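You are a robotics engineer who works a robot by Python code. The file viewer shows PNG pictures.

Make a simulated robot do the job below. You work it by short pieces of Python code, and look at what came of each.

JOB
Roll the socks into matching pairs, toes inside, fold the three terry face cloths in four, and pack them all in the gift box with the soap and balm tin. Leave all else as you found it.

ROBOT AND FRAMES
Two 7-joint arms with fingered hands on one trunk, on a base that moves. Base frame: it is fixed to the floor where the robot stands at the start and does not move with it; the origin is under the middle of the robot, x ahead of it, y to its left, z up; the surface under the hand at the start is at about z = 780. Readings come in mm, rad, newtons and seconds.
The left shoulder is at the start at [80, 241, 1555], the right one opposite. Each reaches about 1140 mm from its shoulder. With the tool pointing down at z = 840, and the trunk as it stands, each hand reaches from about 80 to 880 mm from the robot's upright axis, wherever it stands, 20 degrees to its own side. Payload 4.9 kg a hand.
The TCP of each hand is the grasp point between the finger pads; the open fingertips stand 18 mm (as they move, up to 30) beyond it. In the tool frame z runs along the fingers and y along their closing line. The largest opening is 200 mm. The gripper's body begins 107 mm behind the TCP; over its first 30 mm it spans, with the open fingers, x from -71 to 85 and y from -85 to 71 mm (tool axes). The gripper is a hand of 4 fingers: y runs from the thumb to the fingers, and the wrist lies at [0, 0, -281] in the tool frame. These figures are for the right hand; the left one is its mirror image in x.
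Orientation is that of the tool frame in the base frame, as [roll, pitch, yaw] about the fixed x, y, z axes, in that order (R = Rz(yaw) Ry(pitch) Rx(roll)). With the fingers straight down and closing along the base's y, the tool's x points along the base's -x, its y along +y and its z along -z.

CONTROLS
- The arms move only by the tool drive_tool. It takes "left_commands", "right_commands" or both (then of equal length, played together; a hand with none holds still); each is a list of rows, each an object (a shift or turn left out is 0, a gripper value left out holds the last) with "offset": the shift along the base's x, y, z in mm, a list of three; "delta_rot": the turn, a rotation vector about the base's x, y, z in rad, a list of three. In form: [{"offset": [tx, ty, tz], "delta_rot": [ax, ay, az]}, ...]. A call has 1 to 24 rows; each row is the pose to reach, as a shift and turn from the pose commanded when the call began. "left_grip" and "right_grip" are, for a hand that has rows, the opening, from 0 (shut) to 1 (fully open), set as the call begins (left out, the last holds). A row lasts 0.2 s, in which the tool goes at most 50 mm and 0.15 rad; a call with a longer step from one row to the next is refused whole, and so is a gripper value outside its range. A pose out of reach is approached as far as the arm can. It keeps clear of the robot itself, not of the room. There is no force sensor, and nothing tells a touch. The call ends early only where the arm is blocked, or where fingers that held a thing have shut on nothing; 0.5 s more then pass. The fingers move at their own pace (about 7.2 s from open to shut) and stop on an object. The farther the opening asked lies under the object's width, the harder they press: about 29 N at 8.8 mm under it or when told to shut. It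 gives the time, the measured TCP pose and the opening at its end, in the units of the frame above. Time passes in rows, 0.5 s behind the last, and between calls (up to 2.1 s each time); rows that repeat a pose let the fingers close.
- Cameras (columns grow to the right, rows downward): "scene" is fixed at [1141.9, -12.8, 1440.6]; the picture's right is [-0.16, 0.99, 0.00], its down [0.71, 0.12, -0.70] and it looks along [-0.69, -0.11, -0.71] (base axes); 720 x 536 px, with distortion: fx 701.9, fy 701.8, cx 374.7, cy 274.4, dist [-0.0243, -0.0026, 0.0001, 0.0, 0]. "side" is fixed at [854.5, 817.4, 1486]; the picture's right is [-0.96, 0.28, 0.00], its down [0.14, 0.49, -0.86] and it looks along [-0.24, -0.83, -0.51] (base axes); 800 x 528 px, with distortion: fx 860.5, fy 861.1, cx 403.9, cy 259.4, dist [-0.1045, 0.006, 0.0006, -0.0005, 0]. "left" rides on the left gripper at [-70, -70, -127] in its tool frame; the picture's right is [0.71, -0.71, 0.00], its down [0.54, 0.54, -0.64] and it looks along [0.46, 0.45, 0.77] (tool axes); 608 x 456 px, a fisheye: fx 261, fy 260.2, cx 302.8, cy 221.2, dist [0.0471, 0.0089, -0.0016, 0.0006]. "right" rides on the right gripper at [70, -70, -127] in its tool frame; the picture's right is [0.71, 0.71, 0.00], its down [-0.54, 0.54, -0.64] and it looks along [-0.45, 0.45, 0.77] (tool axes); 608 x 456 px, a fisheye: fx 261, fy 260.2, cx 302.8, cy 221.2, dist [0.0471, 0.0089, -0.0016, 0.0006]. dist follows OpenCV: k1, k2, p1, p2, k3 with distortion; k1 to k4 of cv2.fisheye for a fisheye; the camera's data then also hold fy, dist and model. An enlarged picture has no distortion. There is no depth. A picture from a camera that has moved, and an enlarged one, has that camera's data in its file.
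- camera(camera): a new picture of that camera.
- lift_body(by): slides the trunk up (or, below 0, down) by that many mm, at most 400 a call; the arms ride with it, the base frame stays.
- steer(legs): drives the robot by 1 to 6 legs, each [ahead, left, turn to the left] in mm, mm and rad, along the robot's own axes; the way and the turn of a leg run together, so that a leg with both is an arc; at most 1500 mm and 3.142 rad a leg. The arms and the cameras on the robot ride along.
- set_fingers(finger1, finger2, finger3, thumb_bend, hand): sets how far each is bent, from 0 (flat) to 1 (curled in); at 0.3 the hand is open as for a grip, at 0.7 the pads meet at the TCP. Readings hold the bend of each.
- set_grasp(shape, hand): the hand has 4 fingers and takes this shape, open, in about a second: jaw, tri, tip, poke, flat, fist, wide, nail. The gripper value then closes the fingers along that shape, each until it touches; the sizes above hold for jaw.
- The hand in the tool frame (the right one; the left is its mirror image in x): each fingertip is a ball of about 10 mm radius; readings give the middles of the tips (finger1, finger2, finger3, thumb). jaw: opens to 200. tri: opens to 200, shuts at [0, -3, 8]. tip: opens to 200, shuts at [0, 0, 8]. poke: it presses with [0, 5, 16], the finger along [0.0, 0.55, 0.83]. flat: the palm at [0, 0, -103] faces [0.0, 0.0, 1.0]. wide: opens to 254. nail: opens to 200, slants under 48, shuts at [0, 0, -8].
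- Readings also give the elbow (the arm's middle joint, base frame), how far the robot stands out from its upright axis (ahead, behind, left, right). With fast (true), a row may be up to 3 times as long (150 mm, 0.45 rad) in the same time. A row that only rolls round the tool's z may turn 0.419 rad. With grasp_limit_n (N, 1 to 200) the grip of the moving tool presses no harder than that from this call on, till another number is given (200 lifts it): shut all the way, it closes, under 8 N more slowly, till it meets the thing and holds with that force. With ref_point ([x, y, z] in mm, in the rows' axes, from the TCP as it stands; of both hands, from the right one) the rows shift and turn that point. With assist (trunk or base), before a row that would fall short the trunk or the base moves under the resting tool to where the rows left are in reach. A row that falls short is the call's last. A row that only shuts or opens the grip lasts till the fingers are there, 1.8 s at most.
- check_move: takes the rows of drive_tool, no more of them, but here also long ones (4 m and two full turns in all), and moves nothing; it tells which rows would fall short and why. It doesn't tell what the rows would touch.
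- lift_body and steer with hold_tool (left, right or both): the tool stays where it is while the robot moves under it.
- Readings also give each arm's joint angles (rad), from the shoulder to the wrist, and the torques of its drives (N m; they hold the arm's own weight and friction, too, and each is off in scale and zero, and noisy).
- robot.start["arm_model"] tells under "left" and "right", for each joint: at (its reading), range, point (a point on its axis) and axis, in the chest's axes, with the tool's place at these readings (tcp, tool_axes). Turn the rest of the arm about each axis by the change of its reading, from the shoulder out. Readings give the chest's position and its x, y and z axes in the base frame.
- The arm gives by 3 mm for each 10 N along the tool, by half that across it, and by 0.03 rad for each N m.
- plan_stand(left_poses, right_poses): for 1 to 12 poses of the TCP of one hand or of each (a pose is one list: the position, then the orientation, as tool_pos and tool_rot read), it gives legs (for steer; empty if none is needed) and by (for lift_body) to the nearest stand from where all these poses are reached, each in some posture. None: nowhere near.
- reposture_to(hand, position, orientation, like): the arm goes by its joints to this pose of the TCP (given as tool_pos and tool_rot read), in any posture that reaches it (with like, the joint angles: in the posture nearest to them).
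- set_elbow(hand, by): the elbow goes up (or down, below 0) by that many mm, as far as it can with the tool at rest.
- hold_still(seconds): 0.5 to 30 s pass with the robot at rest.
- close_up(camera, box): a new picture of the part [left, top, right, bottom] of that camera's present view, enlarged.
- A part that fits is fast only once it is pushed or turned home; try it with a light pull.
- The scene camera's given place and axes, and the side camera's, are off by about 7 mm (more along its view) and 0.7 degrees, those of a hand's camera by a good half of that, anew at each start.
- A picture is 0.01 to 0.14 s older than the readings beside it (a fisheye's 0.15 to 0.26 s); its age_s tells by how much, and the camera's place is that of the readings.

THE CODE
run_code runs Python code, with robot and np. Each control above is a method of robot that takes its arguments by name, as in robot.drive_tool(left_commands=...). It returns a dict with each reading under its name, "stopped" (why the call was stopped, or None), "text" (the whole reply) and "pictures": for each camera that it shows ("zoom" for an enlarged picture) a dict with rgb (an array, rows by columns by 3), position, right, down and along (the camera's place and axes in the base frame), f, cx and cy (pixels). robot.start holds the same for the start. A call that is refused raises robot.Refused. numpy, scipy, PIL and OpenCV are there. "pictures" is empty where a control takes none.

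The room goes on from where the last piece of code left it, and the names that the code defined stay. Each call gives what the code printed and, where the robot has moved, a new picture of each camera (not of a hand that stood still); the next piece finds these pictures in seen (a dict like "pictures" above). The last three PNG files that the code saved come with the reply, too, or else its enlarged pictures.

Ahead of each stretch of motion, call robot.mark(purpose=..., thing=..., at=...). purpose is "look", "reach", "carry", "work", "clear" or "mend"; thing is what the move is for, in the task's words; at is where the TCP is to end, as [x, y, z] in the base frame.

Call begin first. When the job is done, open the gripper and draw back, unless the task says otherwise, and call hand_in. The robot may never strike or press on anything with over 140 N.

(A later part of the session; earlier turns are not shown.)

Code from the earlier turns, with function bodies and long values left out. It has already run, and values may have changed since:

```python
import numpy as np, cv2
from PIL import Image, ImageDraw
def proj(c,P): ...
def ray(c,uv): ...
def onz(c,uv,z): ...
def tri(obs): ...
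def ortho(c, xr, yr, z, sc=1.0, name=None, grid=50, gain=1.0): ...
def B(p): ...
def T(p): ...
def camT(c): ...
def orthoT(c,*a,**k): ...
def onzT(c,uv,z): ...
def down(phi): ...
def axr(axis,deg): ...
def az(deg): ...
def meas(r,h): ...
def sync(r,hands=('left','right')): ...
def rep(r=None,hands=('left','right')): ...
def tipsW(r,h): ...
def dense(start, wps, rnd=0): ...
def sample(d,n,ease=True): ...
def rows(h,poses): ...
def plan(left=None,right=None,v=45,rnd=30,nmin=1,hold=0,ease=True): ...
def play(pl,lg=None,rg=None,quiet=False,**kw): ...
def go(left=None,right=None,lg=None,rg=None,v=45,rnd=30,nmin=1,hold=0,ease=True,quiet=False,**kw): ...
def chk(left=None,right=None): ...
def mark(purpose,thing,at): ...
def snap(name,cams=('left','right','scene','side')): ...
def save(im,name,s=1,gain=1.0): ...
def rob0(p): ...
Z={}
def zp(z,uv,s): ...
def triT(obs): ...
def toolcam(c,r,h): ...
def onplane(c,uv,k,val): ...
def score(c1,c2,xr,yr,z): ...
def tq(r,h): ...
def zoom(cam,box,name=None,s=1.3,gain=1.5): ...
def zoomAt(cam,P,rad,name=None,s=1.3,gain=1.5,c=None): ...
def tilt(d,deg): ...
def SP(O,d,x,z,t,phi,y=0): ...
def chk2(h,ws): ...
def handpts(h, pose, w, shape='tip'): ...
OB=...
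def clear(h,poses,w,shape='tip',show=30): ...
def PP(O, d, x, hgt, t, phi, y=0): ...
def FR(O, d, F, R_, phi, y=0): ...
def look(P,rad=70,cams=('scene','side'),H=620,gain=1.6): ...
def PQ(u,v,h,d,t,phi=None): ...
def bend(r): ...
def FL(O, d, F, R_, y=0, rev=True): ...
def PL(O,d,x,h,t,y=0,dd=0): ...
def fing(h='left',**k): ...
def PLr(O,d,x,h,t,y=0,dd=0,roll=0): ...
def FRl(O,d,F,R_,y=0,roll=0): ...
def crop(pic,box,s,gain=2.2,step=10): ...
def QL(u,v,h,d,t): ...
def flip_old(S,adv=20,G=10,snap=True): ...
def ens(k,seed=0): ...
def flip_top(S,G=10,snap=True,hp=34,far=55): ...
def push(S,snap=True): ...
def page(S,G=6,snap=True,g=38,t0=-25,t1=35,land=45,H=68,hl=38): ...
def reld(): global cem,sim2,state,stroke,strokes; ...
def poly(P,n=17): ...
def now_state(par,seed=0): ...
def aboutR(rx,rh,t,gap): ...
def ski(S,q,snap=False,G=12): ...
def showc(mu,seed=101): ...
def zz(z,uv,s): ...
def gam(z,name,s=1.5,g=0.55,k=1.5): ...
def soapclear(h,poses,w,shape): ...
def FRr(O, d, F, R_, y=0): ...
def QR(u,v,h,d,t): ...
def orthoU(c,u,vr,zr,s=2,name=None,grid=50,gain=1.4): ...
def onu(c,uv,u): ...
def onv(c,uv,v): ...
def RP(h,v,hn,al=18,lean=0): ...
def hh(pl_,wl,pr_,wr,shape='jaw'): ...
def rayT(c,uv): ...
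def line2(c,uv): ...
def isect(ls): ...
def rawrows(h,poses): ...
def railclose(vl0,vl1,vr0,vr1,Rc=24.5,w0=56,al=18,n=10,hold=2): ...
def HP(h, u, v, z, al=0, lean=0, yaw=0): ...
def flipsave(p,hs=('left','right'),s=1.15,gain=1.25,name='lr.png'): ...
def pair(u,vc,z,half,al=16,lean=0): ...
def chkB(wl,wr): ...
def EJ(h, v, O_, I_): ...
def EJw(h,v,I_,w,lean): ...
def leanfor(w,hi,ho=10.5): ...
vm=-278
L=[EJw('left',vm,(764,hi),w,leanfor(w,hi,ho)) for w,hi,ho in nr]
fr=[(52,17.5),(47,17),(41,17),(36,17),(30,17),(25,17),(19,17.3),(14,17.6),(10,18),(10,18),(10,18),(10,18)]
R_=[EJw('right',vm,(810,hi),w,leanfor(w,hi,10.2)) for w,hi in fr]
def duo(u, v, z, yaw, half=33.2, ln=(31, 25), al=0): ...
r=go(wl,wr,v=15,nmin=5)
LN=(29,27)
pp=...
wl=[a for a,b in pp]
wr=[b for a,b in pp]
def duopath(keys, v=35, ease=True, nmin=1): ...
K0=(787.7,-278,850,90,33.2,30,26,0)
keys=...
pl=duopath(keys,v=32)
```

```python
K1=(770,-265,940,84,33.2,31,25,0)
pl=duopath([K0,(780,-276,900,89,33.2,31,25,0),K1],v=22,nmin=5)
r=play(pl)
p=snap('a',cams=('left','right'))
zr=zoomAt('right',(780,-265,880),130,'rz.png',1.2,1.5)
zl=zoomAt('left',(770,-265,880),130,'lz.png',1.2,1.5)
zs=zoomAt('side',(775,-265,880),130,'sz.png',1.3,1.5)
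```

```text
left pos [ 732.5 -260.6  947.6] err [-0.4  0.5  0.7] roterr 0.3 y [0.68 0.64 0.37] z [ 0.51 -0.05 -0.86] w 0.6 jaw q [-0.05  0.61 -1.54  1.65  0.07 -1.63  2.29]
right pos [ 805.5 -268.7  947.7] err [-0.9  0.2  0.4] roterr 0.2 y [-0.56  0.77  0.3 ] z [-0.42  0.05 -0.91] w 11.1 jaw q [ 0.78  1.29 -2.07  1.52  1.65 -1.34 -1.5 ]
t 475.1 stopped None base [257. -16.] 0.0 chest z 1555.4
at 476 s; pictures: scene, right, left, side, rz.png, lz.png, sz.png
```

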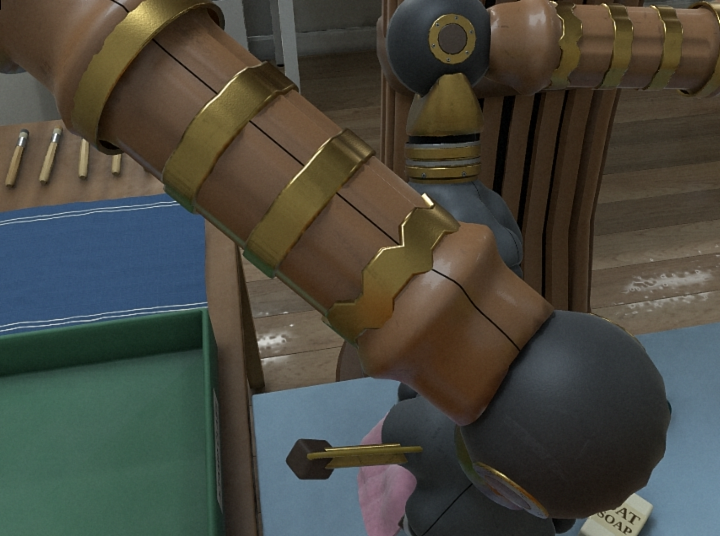

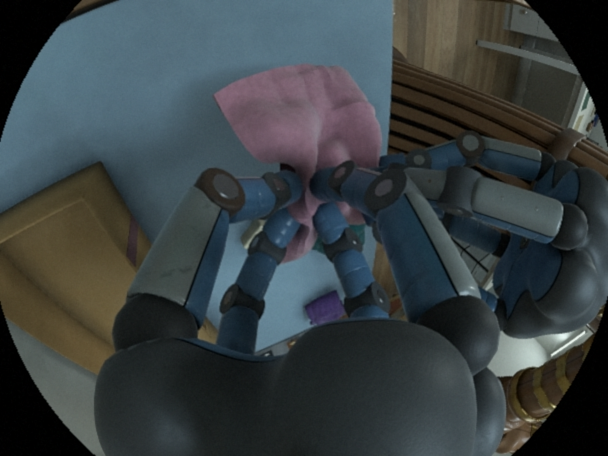

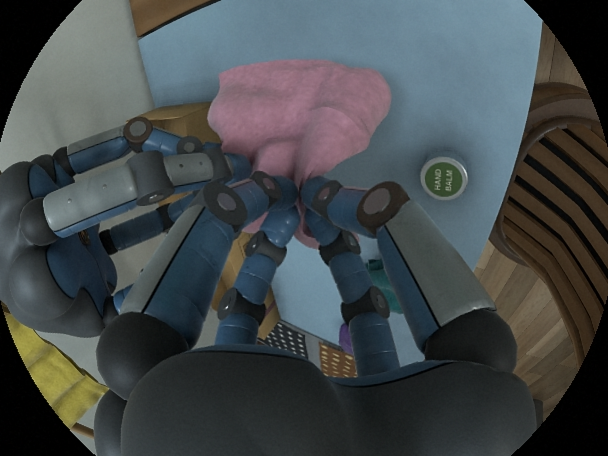

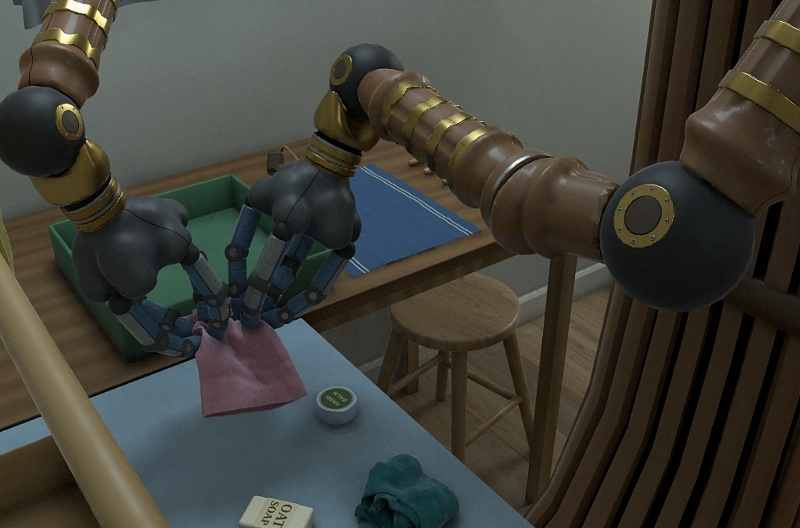

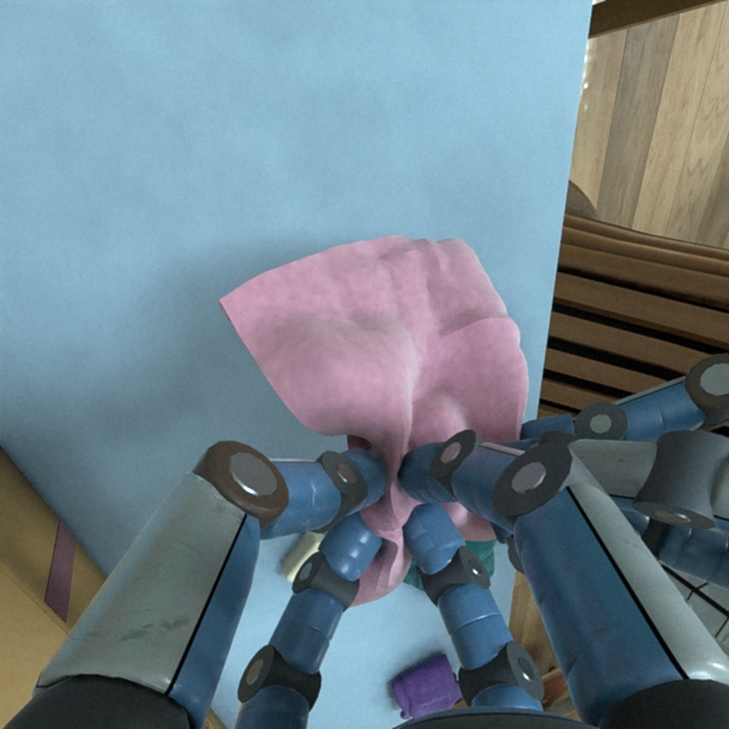

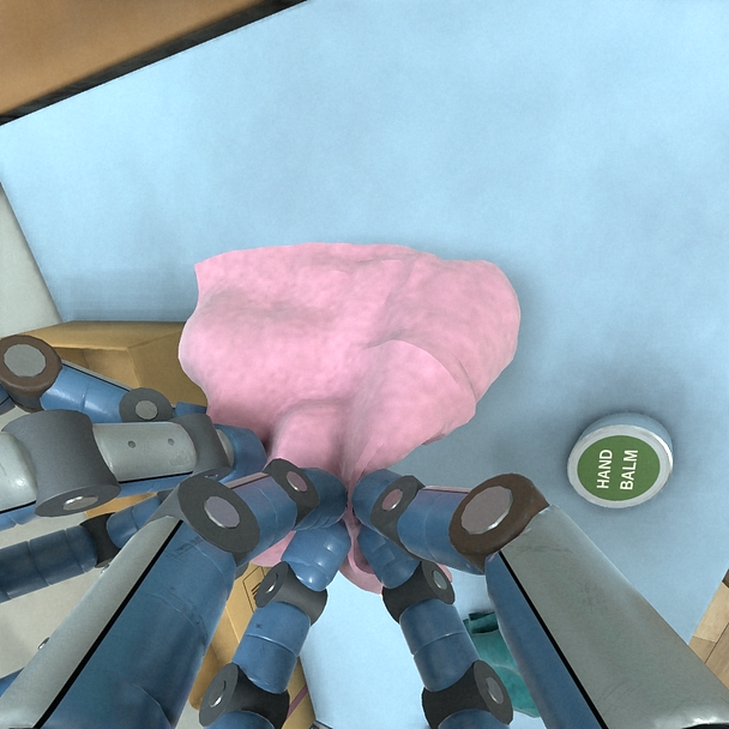

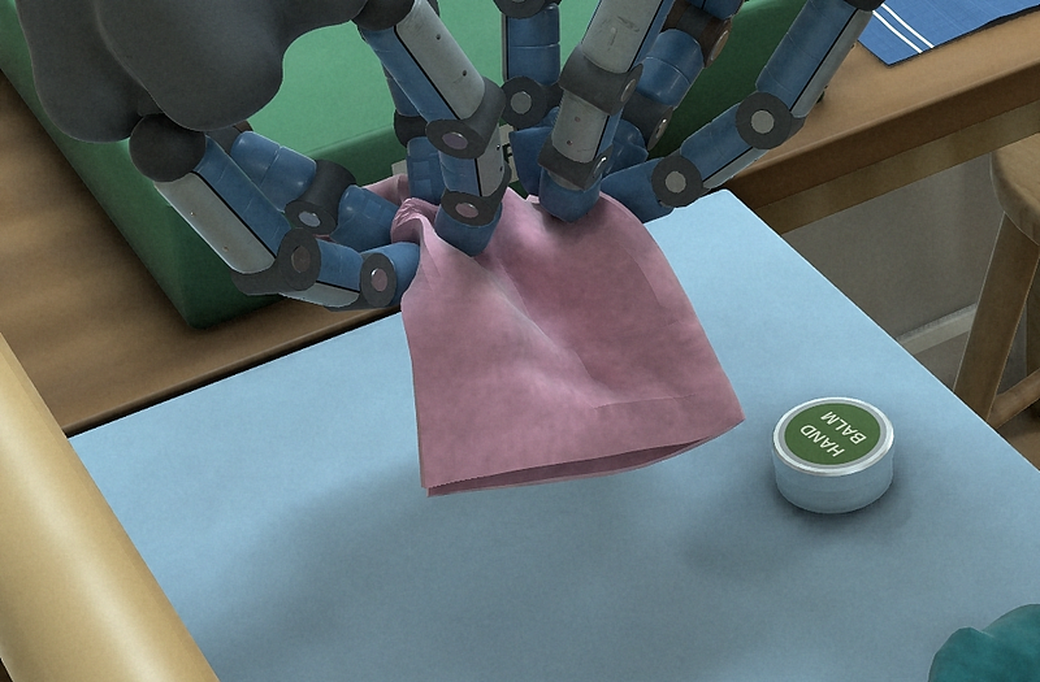

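```python
print(triT([(zr,(221/1.2,302/1.2)),(zl,(196/1.2,264/1.2))]))
for uv in [(427,490),(744,421)]:
    o,d_=rayT(zs,np.array(uv)/1.3)
    for z_ in (860,880,900,920):
        P_=o+d_*(z_-o[2])/d_[2]; print(uv,P_.round(),np.linalg.norm(P_-(np.array([803,-268,940]) if uv[0]<500 else np.array([737,-261,940]))).round())
zc=zoomAt('scene',(775,-300,880),130,'cz.png',1.3,1.5)
zl2=zoomAt('left',(770,-200,900),90,'lz.png',1.2,1.5)
zr2=zoomAt('right',(790,-200,900),90,'rz.png',1.2,1.5)
```

```text
(array([ 833.7, -338.8,  899.2]), array([1., 1.]))
(427, 490) [ 834. -230.  860.] 94.0
(427, 490) [ 841. -207.  880.] 94.0
(427, 490) [ 849. -184.  900.] 104.0
(427, 490) [ 857. -161.  920.] 121.0
(744, 421) [ 722. -197.  860.] 104.0
(744, 421) [ 733. -175.  880.] 105.0
(744, 421) [ 744. -153.  900.] 115.0
(744, 421) [ 756. -131.  920.] 132.0
at 476 s; pictures: cz.png, lz.png, rz.png
```

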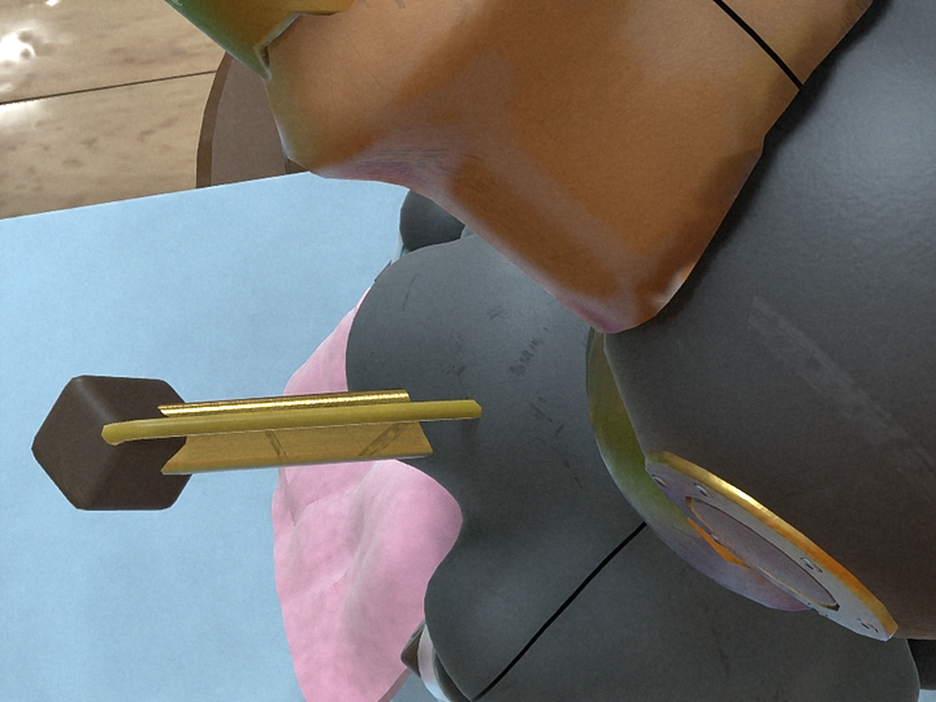

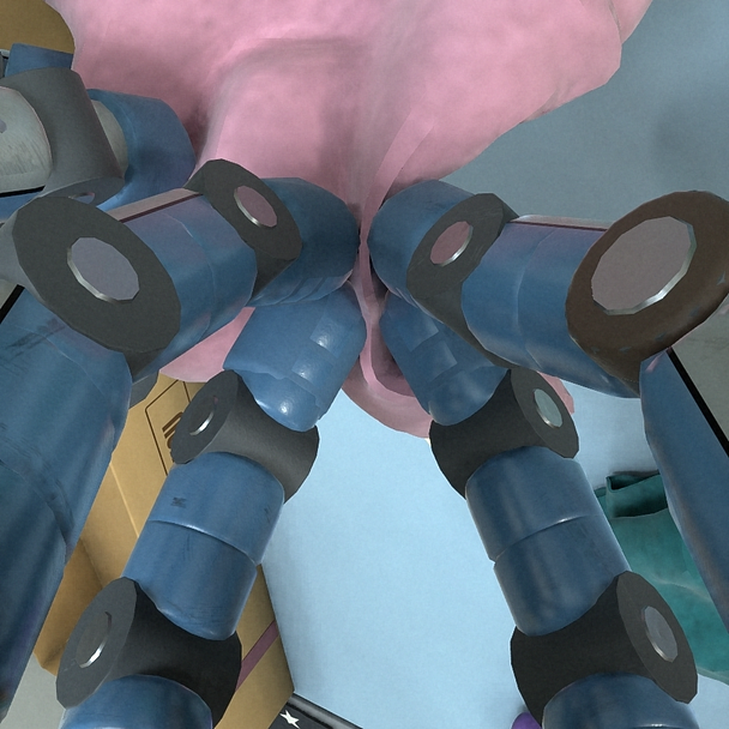

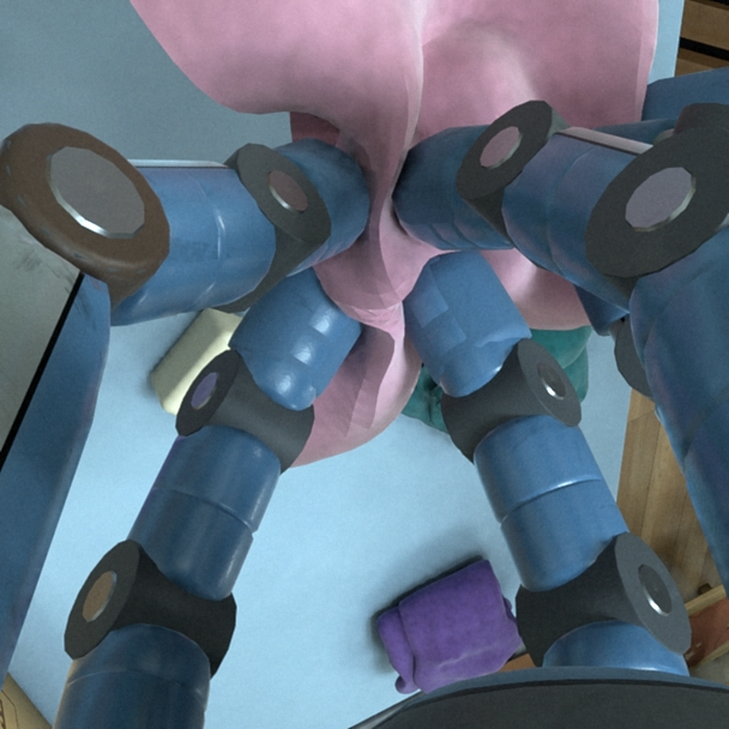

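```python
vc=200
keysA=[K1,(810,-150,985,55,33.2,29,27,5),(930,60,1000,15,33.2,28,28,20),(1035,185,985,0,33.2,28,28,28),(1050,vc,935,0,33.2,28,28,30)]
plA=duopath(keysA,v=34); print(len(plA['left']))
chkB(plA['left'],plA['right'])
keysB=[keysA[-1],(1010,vc,910,0,33.2,28,28,30),(966,vc,902,0,33.2,28,28,30),(920,vc,888,0,33.2,28,28,30),(880,vc,862,0,33.2,28,28,30),(850,vc,840,0,33.2,28,28,28),(830,vc,826,0,33.2,28,28,24)]
plB=duopath(keysB,v=18); print(len(plB['left']))
OB['cloths']=([1003,-470,1160],[1060,42,1305]); OB['rod']=([1020,-500,1265],[1190,340,1300]); 
for h in ('left','right'):
    clear(h,plA[h],10,'jaw'); clear(h,plB[h],10,'jaw')
chkB(plA['left'][1::2]+plB['left'][1::2],plA['right'][1::2]+plB['right'][1::2])
```

```text
21
['every row is in reach']
15
clear {}
clear {'boxF': (20.9, 5, 3), 'boxL': (26.0, 4, 3), 'purple': (10.2, 14, 2), 'table': (26.6, 14, 3)}
clear {'cloths': (10.6, 3, 4)}
clear {'boxF': (20.9, 5, 3), 'purple': (1.3, 14, 3), 'table': (26.6, 14, 3)}
['every row is in reach']
at 476 s; pictures: scene, side
```

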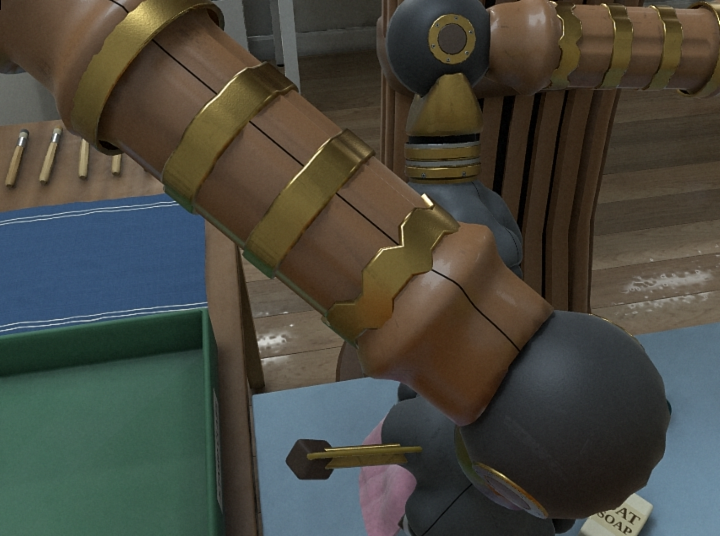

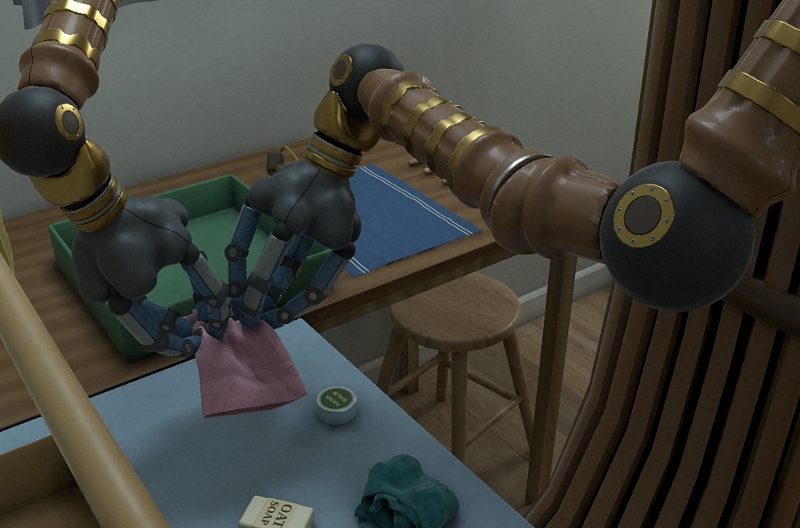

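```python
keysA=[K1,(795,-150,985,55,33.2,29,27,5),(920,60,1000,15,33.2,28,28,20),(1035,185,985,0,33.2,28,28,28),(1052,vc,940,0,33.2,28,28,30)]
plA=duopath(keysA,v=32)
clear('right',plA['right'],10,'jaw')
mark('carry','pink face cloth',plA['right'][-1][0])
r=play(plA)
p=snap('a',cams=('left','right'))
flipsave(p)
zr=zoomAt('right',(1030,vc,880),130,'rz.png',1.2,1.5)
zl=zoomAt('left',(1030,vc,880),130,'lz.png',1.2,1.5)
```

```text
clear {'cloths': (11.7, 19, 4)}
left pos [1048.7  237.   946.5] err [0.2 0.1 0.4] roterr 0.2 y [ 0.45 -0.62  0.64] z [ 0.44 -0.47 -0.76] w 0.0 jaw q [ 0.68  1.51 -2.52  1.39  0.76  0.12  0.73]
right pos [1047.7  163.4  945.9] err [-0.8  0.4 -0.2] roterr 0.2 y [0.45 0.63 0.64] z [ 0.44  0.47 -0.77] w 10.6 jaw q [ 0.22  0.98 -1.67  1.2   0.74 -0.62  0.35]
t 481.8 stopped None base [257. -16.] 0.0 chest z 1554.6
at 482 s; pictures: scene, right, left, side, lr.png, rz.png, lz.png
```

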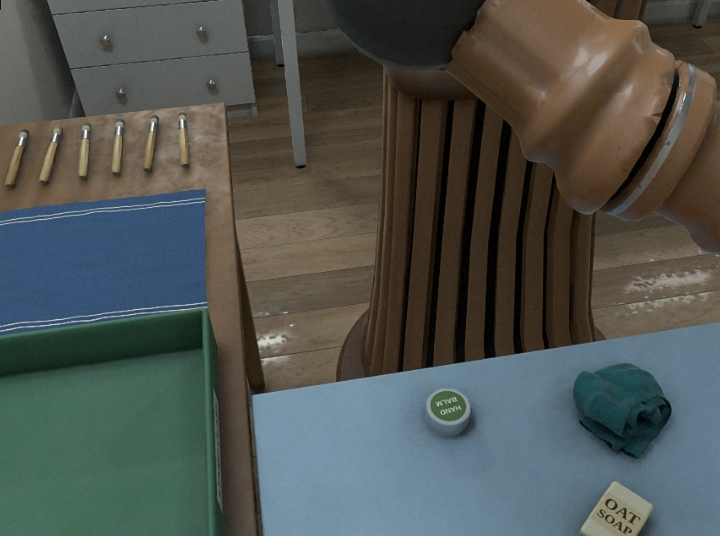

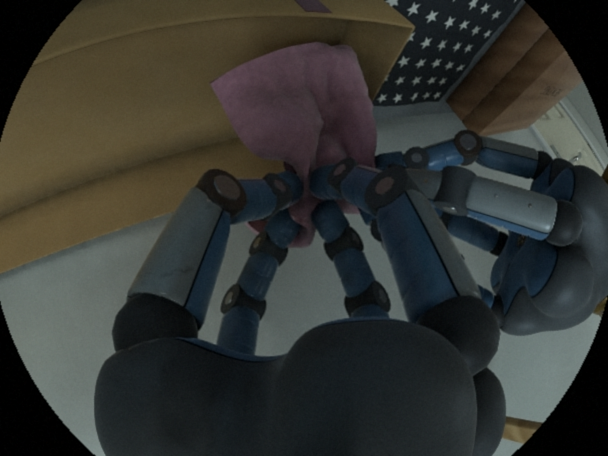

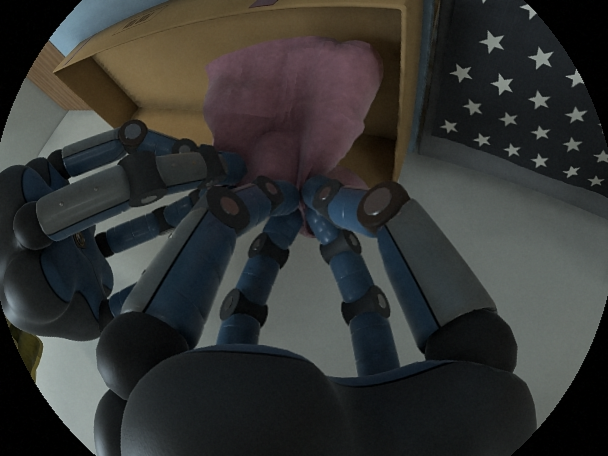

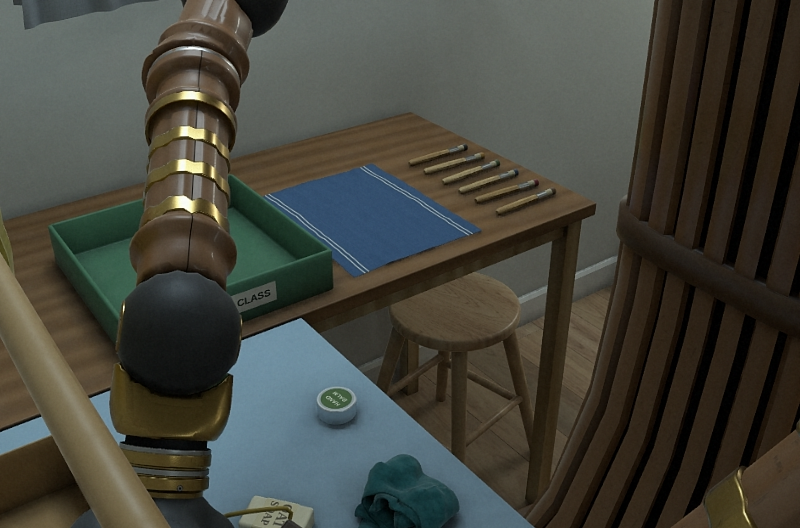

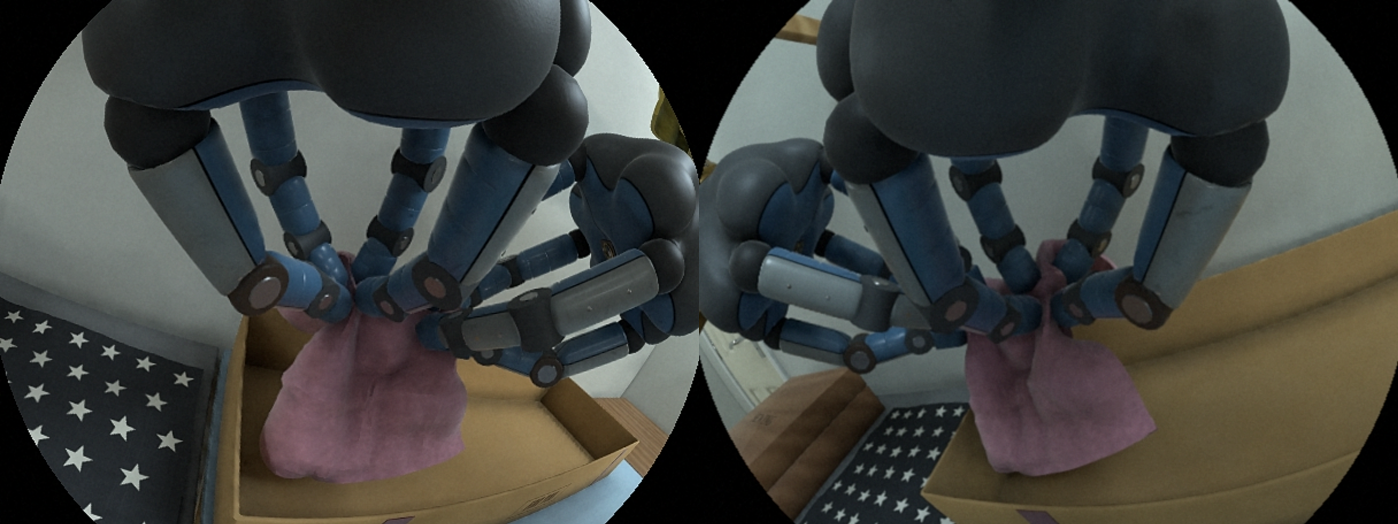

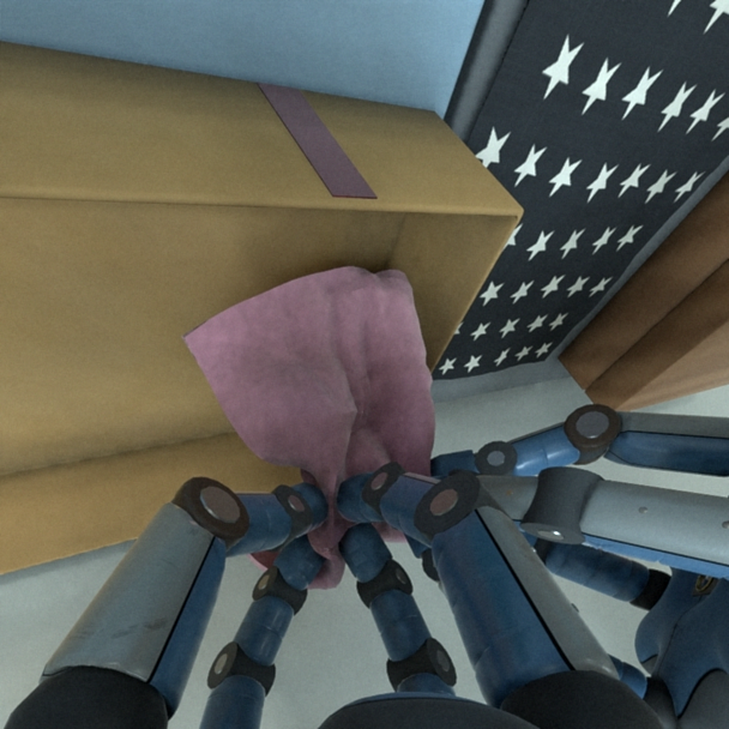

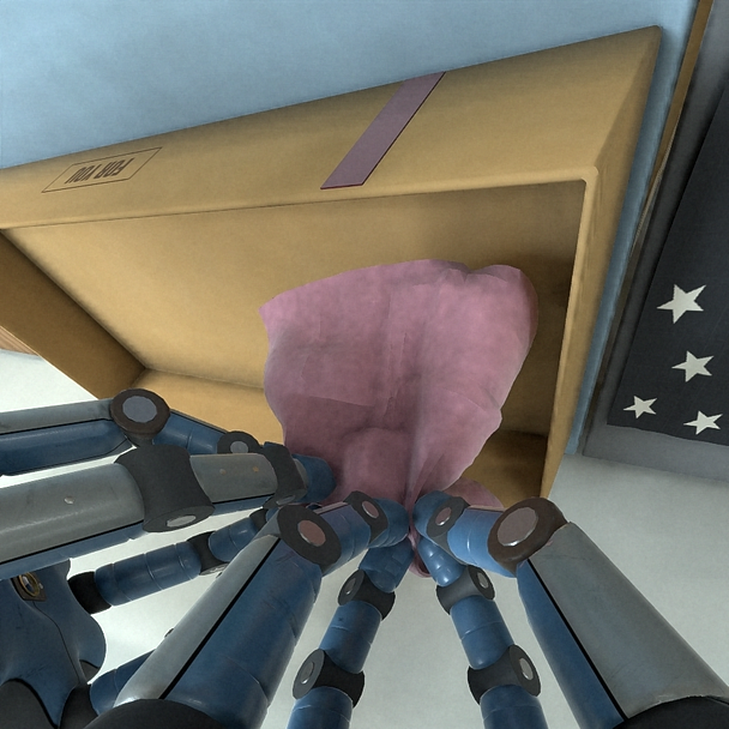

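```python
print(triT([(zr,(184/1.2,338/1.2)),(zl,(260/1.2,309/1.2))]))
print(triT([(zr,(392/1.2,270/1.2)),(zl,(505/1.2,266/1.2))]))
print(tipsW(r,'left'))
z=zoomAt('left',(1052,233,938),45,'lz.png',1.2,2.2)
z=zoomAt('right',(1052,205,938),60,'rz.png',1.2,2.2)
```

```text
(array([1003.9,  127.9,  870.1]), array([0.9, 0.9]))
(array([1005.7,  241.5,  832.8]), array([1., 1.]))
[[1046.8  221.8  943. ]
 [1062.3  222.4  949. ]
 [1061.3  241.9  937.8]
 [1048.3  239.7  931.4]]
at 482 s; pictures: lz.png, rz.png
```

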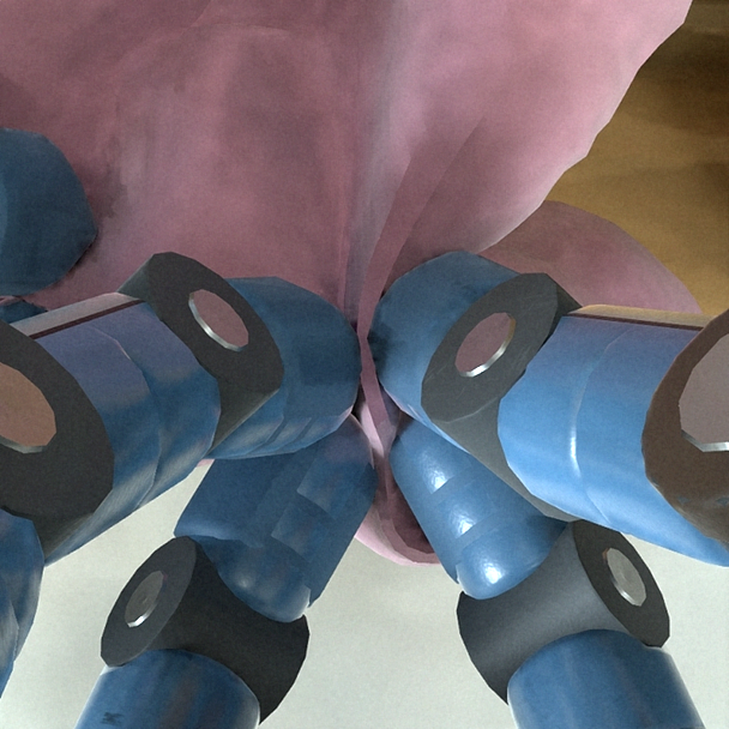

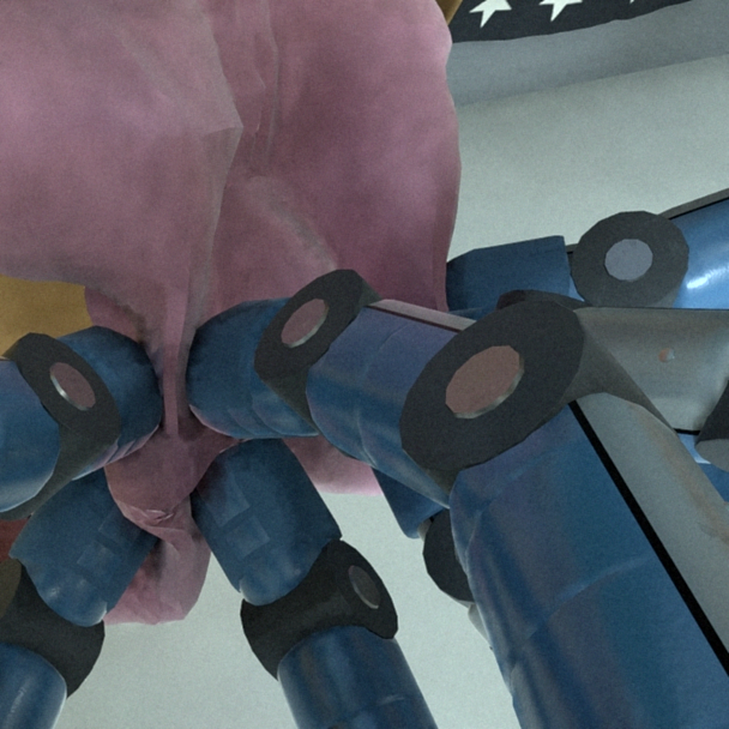

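```python
hv=lambda u,z,al=30:(u,vc,z,0,33.2,28,28,al)
keysB=[keysA[-1],hv(1040,915),hv(1010,903),hv(966,899),hv(925,889),hv(895,873)]
plB=duopath(keysB,v=17); print(len(plB['left']))
for h in ('left','right'): clear(h,plB[h],10,'jaw')
mark('work','pink face cloth: sweep one half under the other',plB['right'][-1][0])
r=play(plB)
p=snap('a',cams=('left','right'))
flipsave(p)
def fz(cam,P,rad,s=1.1,gain=1.7): 
    z=zoomAt(cam,P,rad); Z[cam]=z; return np.clip(cv2.resize(z['rgb'][::-1,::-1],None,fx=s,fy=s,interpolation=cv2.INTER_CUBIC)*gain,0,255).astype(np.uint8)
def both(P,rad,name='b.png',gain=1.7): Image.fromarray(np.concatenate([fz('left',P,rad,gain=gain),fz('right',P,rad,gain=gain)],1)).save(name)
both((930,vc,850),110)
```

```text
11
clear {'boxF': (17.5, 5, 3), 'boxL': (21.1, 4, 3)}
clear {'boxF': (17.5, 5, 3), 'cloths': (24.7, 0, 4)}
left pos [890.5 237.3 879.6] err [-1.   0.3  0.5] roterr 0.3 y [ 0.45 -0.62  0.64] z [ 0.45 -0.47 -0.76] w 0.0 jaw q [ 1.08  1.26 -2.4   1.66  0.52 -0.15  0.5 ]
right pos [889.8 163.3 880. ] err [-1.6  0.2  0.9] roterr 0.2 y [0.45 0.63 0.64] z [ 0.44  0.47 -0.77] w 10.6 jaw q [ 0.43  0.72 -1.79  1.49  0.3  -0.76  0.55]
t 484.8 stopped None base [257. -16.] 0.0 chest z 1554.3
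at 485 s; pictures: scene, right, left, side, lr.png, b.png
```

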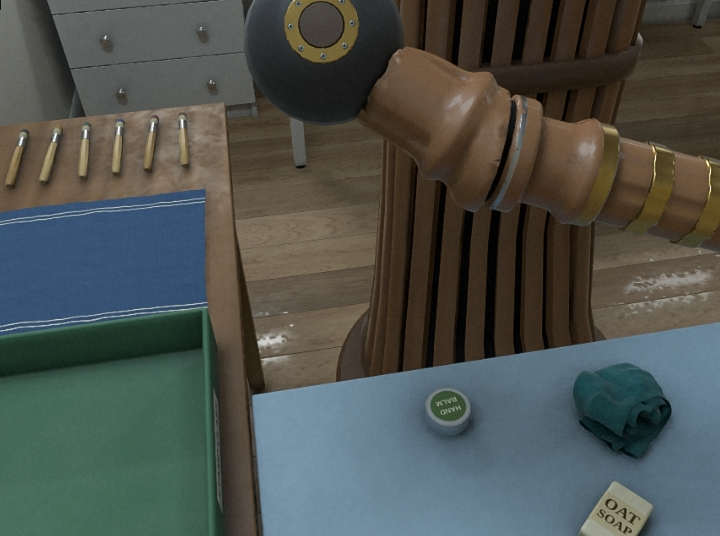

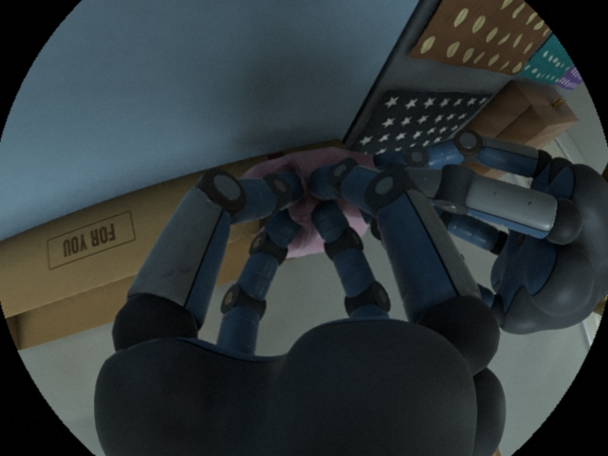

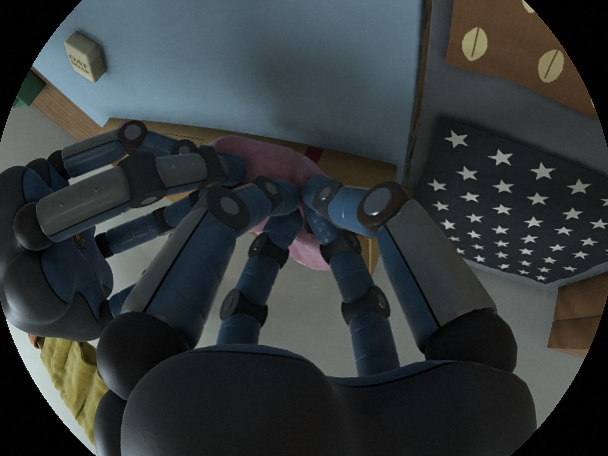

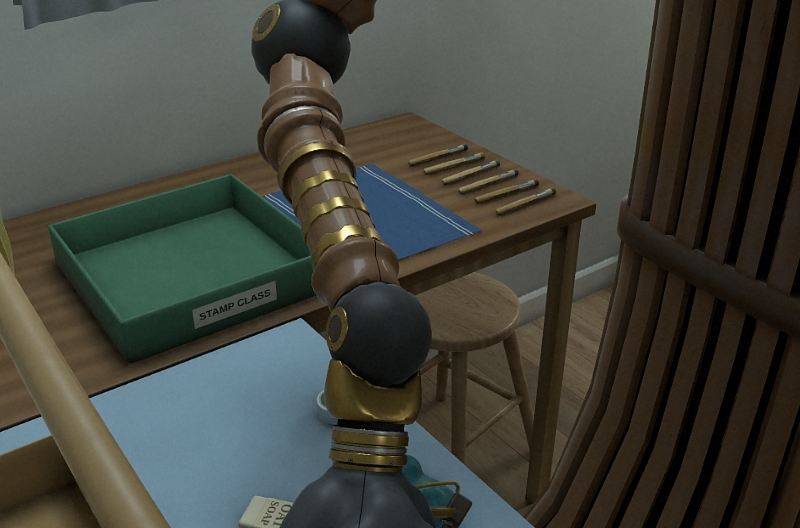

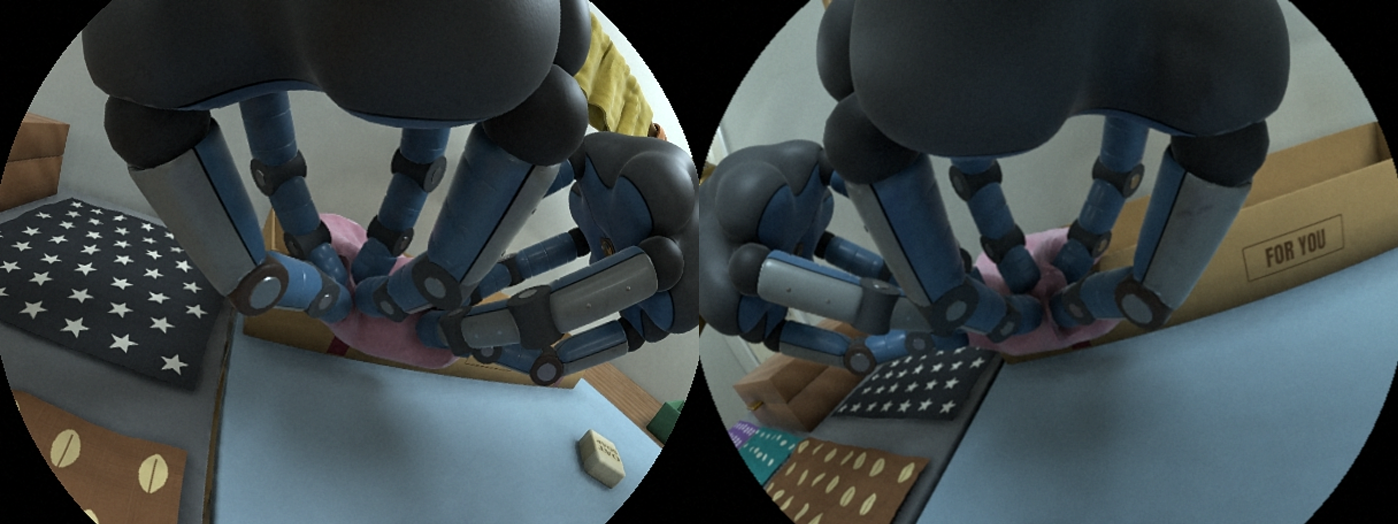

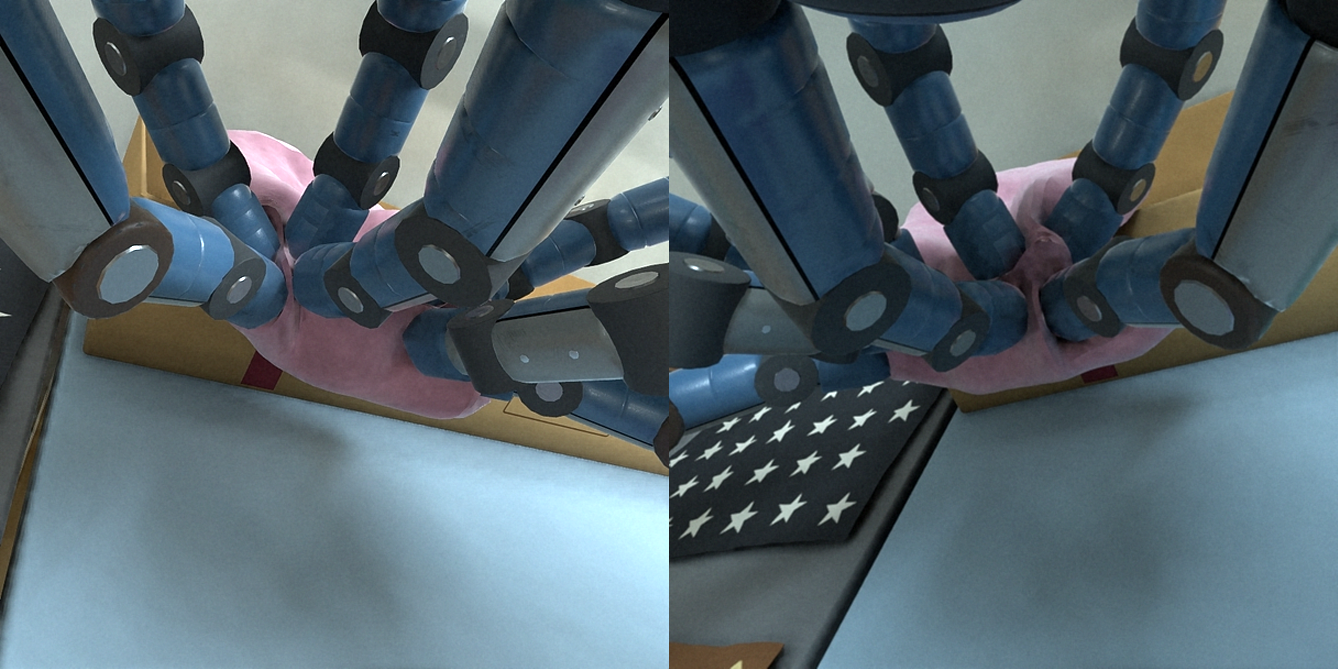

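```python
keysC=[keysB[-1],hv(884,848),hv(868,831,28),hv(845,823,22)]
plC=duopath(keysC,v=14); print(len(plC['left']))
for h in ('left','right'): clear(h,plC[h],10,'jaw')
mark('work','pink face cloth: lay it down folded in four',plC['right'][-1][0])
r=play(plC)
p=snap('a',cams=('left','right'))
flipsave(p)
both((890,vc,810),110)
```

```text
6
clear {'purple': (20.0, 5, 2), 'table': (23.9, 5, 3)}
clear {'purple': (13.0, 5, 3), 'table': (23.9, 5, 3)}
left pos [842.  237.  829.5] err [-0.3  0.  -0. ] roterr 0.2 y [ 0.53 -0.62  0.57] z [ 0.33 -0.47 -0.82] w 0.0 jaw q [ 0.99  1.28 -2.52  1.61  0.62 -0.09  0.55]
right pos [841.  163.3 829.9] err [-1.4  0.3  0.4] roterr 0.2 y [0.53 0.62 0.58] z [ 0.33  0.47 -0.82] w 10.6 jaw q [ 0.42  0.69 -1.84  1.44  0.41 -0.72  0.54]
t 486.6 stopped None base [256. -16.] 0.0 chest z 1555.0
at 487 s; pictures: scene, right, left, side, lr.png, b.png
```

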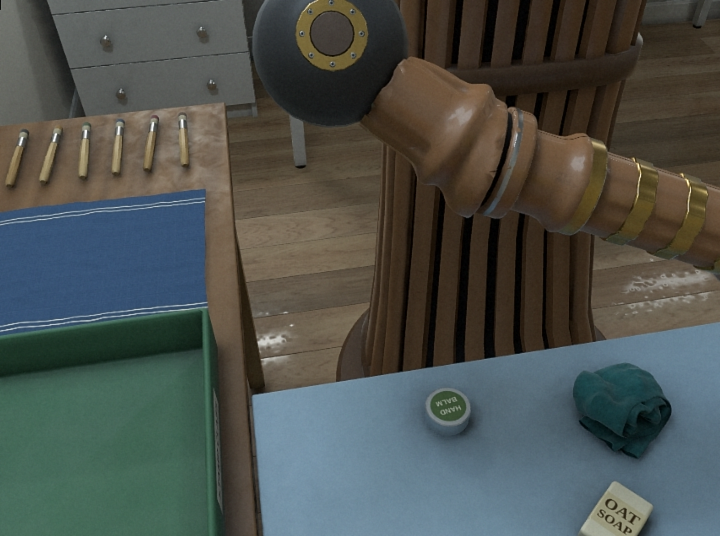

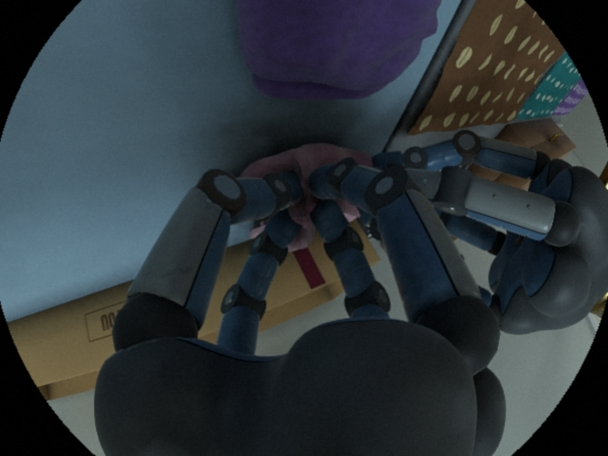

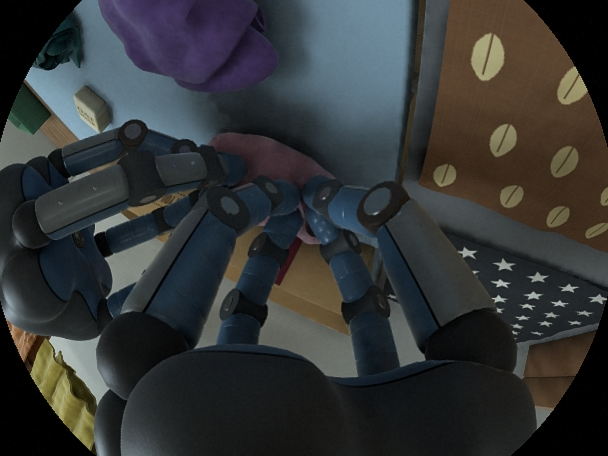

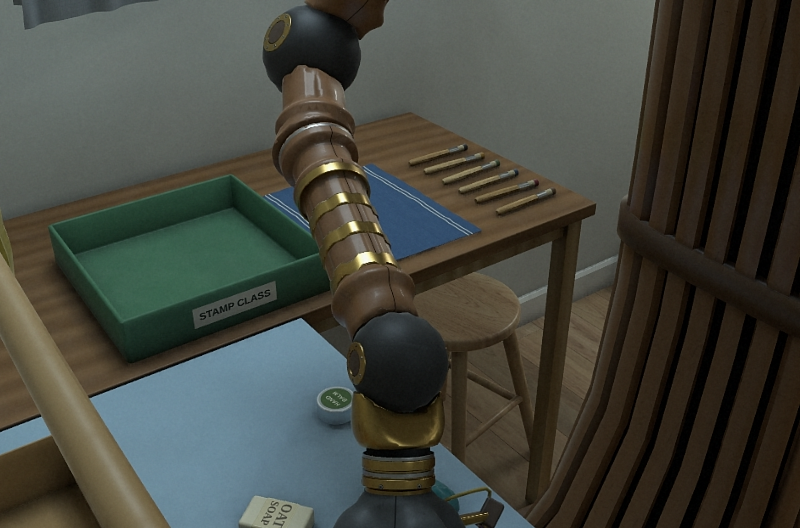

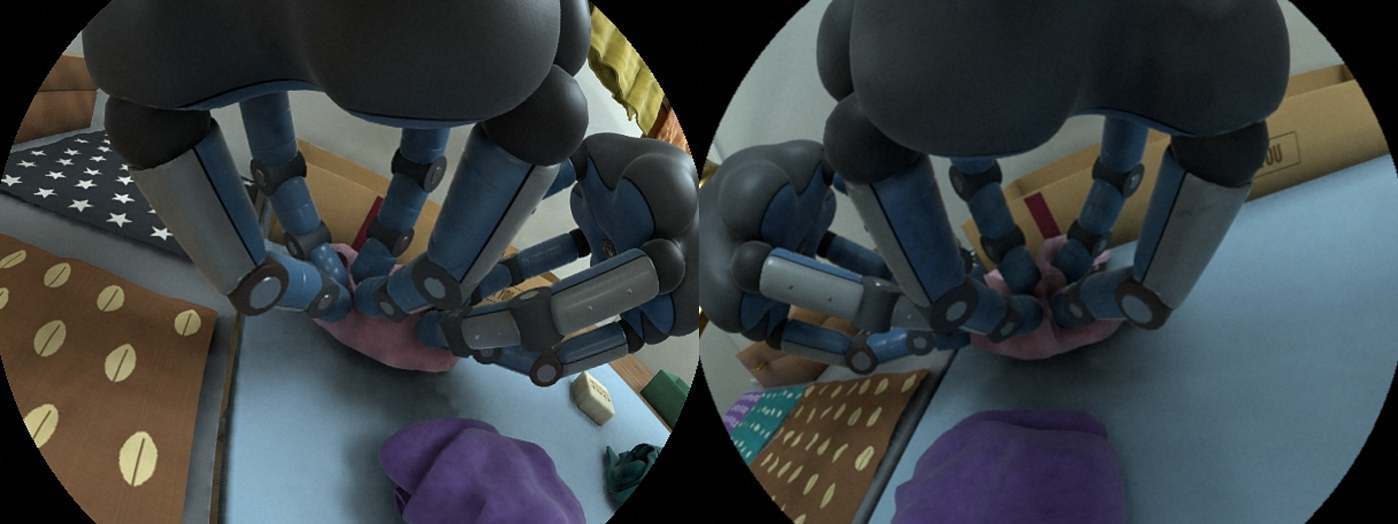

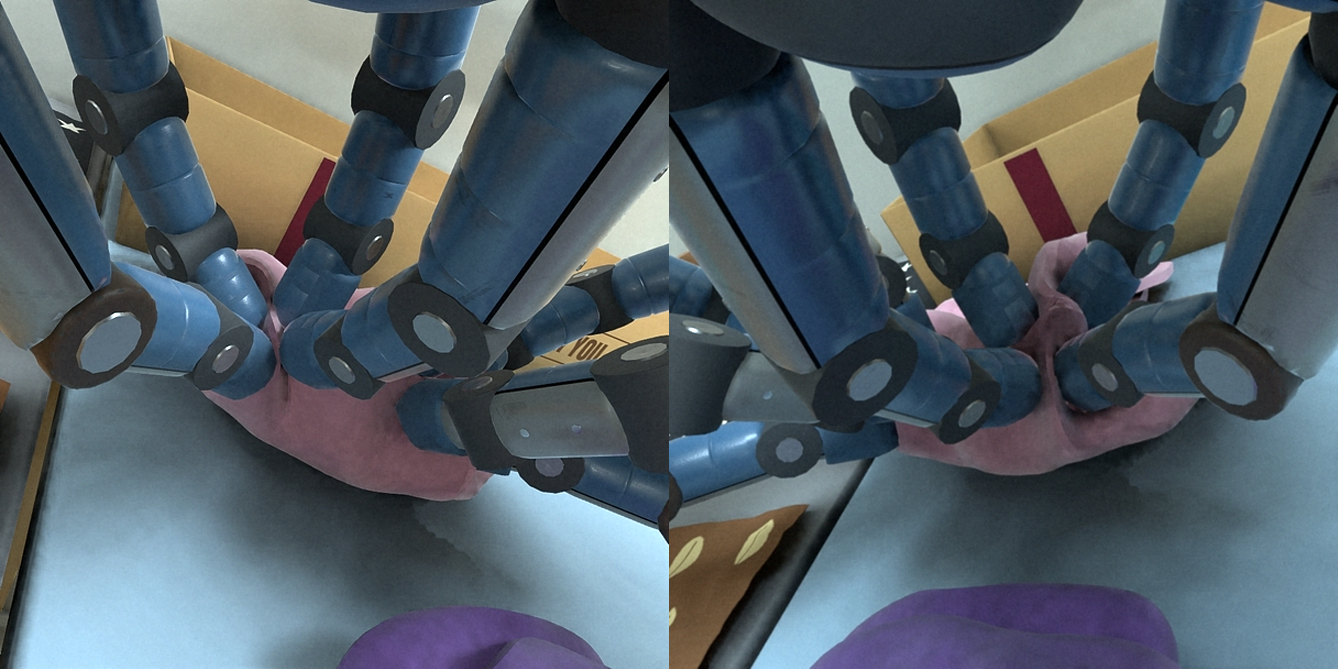

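```python
keysD=[keysC[-1],hv(842,815,20),hv(840,808,18)]
plD=duopath(keysD,v=7); print(len(plD['left']))
for h in ('left','right'): clear(h,plD[h],10,'jaw')
keysE=[keysD[-1],(840,vc,809,0,42,25,25,15),(841,vc,812,0,54,22,22,12),(842,vc,826,0,66,18,18,10),(842,vc,870,0,78,12,12,10)]
plE=duopath([k_ for k_ in keysE],v=100,nmin=1)
E=[duo(840,vc,808.5,0,38,(27,27),17),duo(840,vc,809,0,44,(25,25),15),duo(841,vc,810,0,50,(23,23),13),duo(841,vc,812,0,56,(21,21),12),duo(842,vc,818,0,62,(19,19),11),duo(842,vc,832,0,68,(17,17),10),duo(842,vc,855,0,74,(14,14),10)]
ww=[12,18,24,30,36,42,48]
print([hh(a,w+6,b,w+6) for (a,b),w in zip(E,ww)])
clear('left',[a for a,b in E],[w+6 for w in ww],'jaw'); clear('right',[b for a,b in E],[w+6 for w in ww],'jaw')
```

```text
3
clear {'purple': (9.4, 2, 2), 'table': (9.5, 2, 3)}
clear {'purple': (9.1, 2, 3), 'table': (9.5, 2, 3)}
[21.1, 27.6, 33.2, 38.0, 42.7, 47.4, 49.7]
clear {'purple': (9.4, 0, 2), 'table': (8.1, 1, 3)}
clear {'purple': (9.3, 0, 0), 'table': (8.1, 1, 3)}
at 487 s; pictures: none, as the robot has not moved
```

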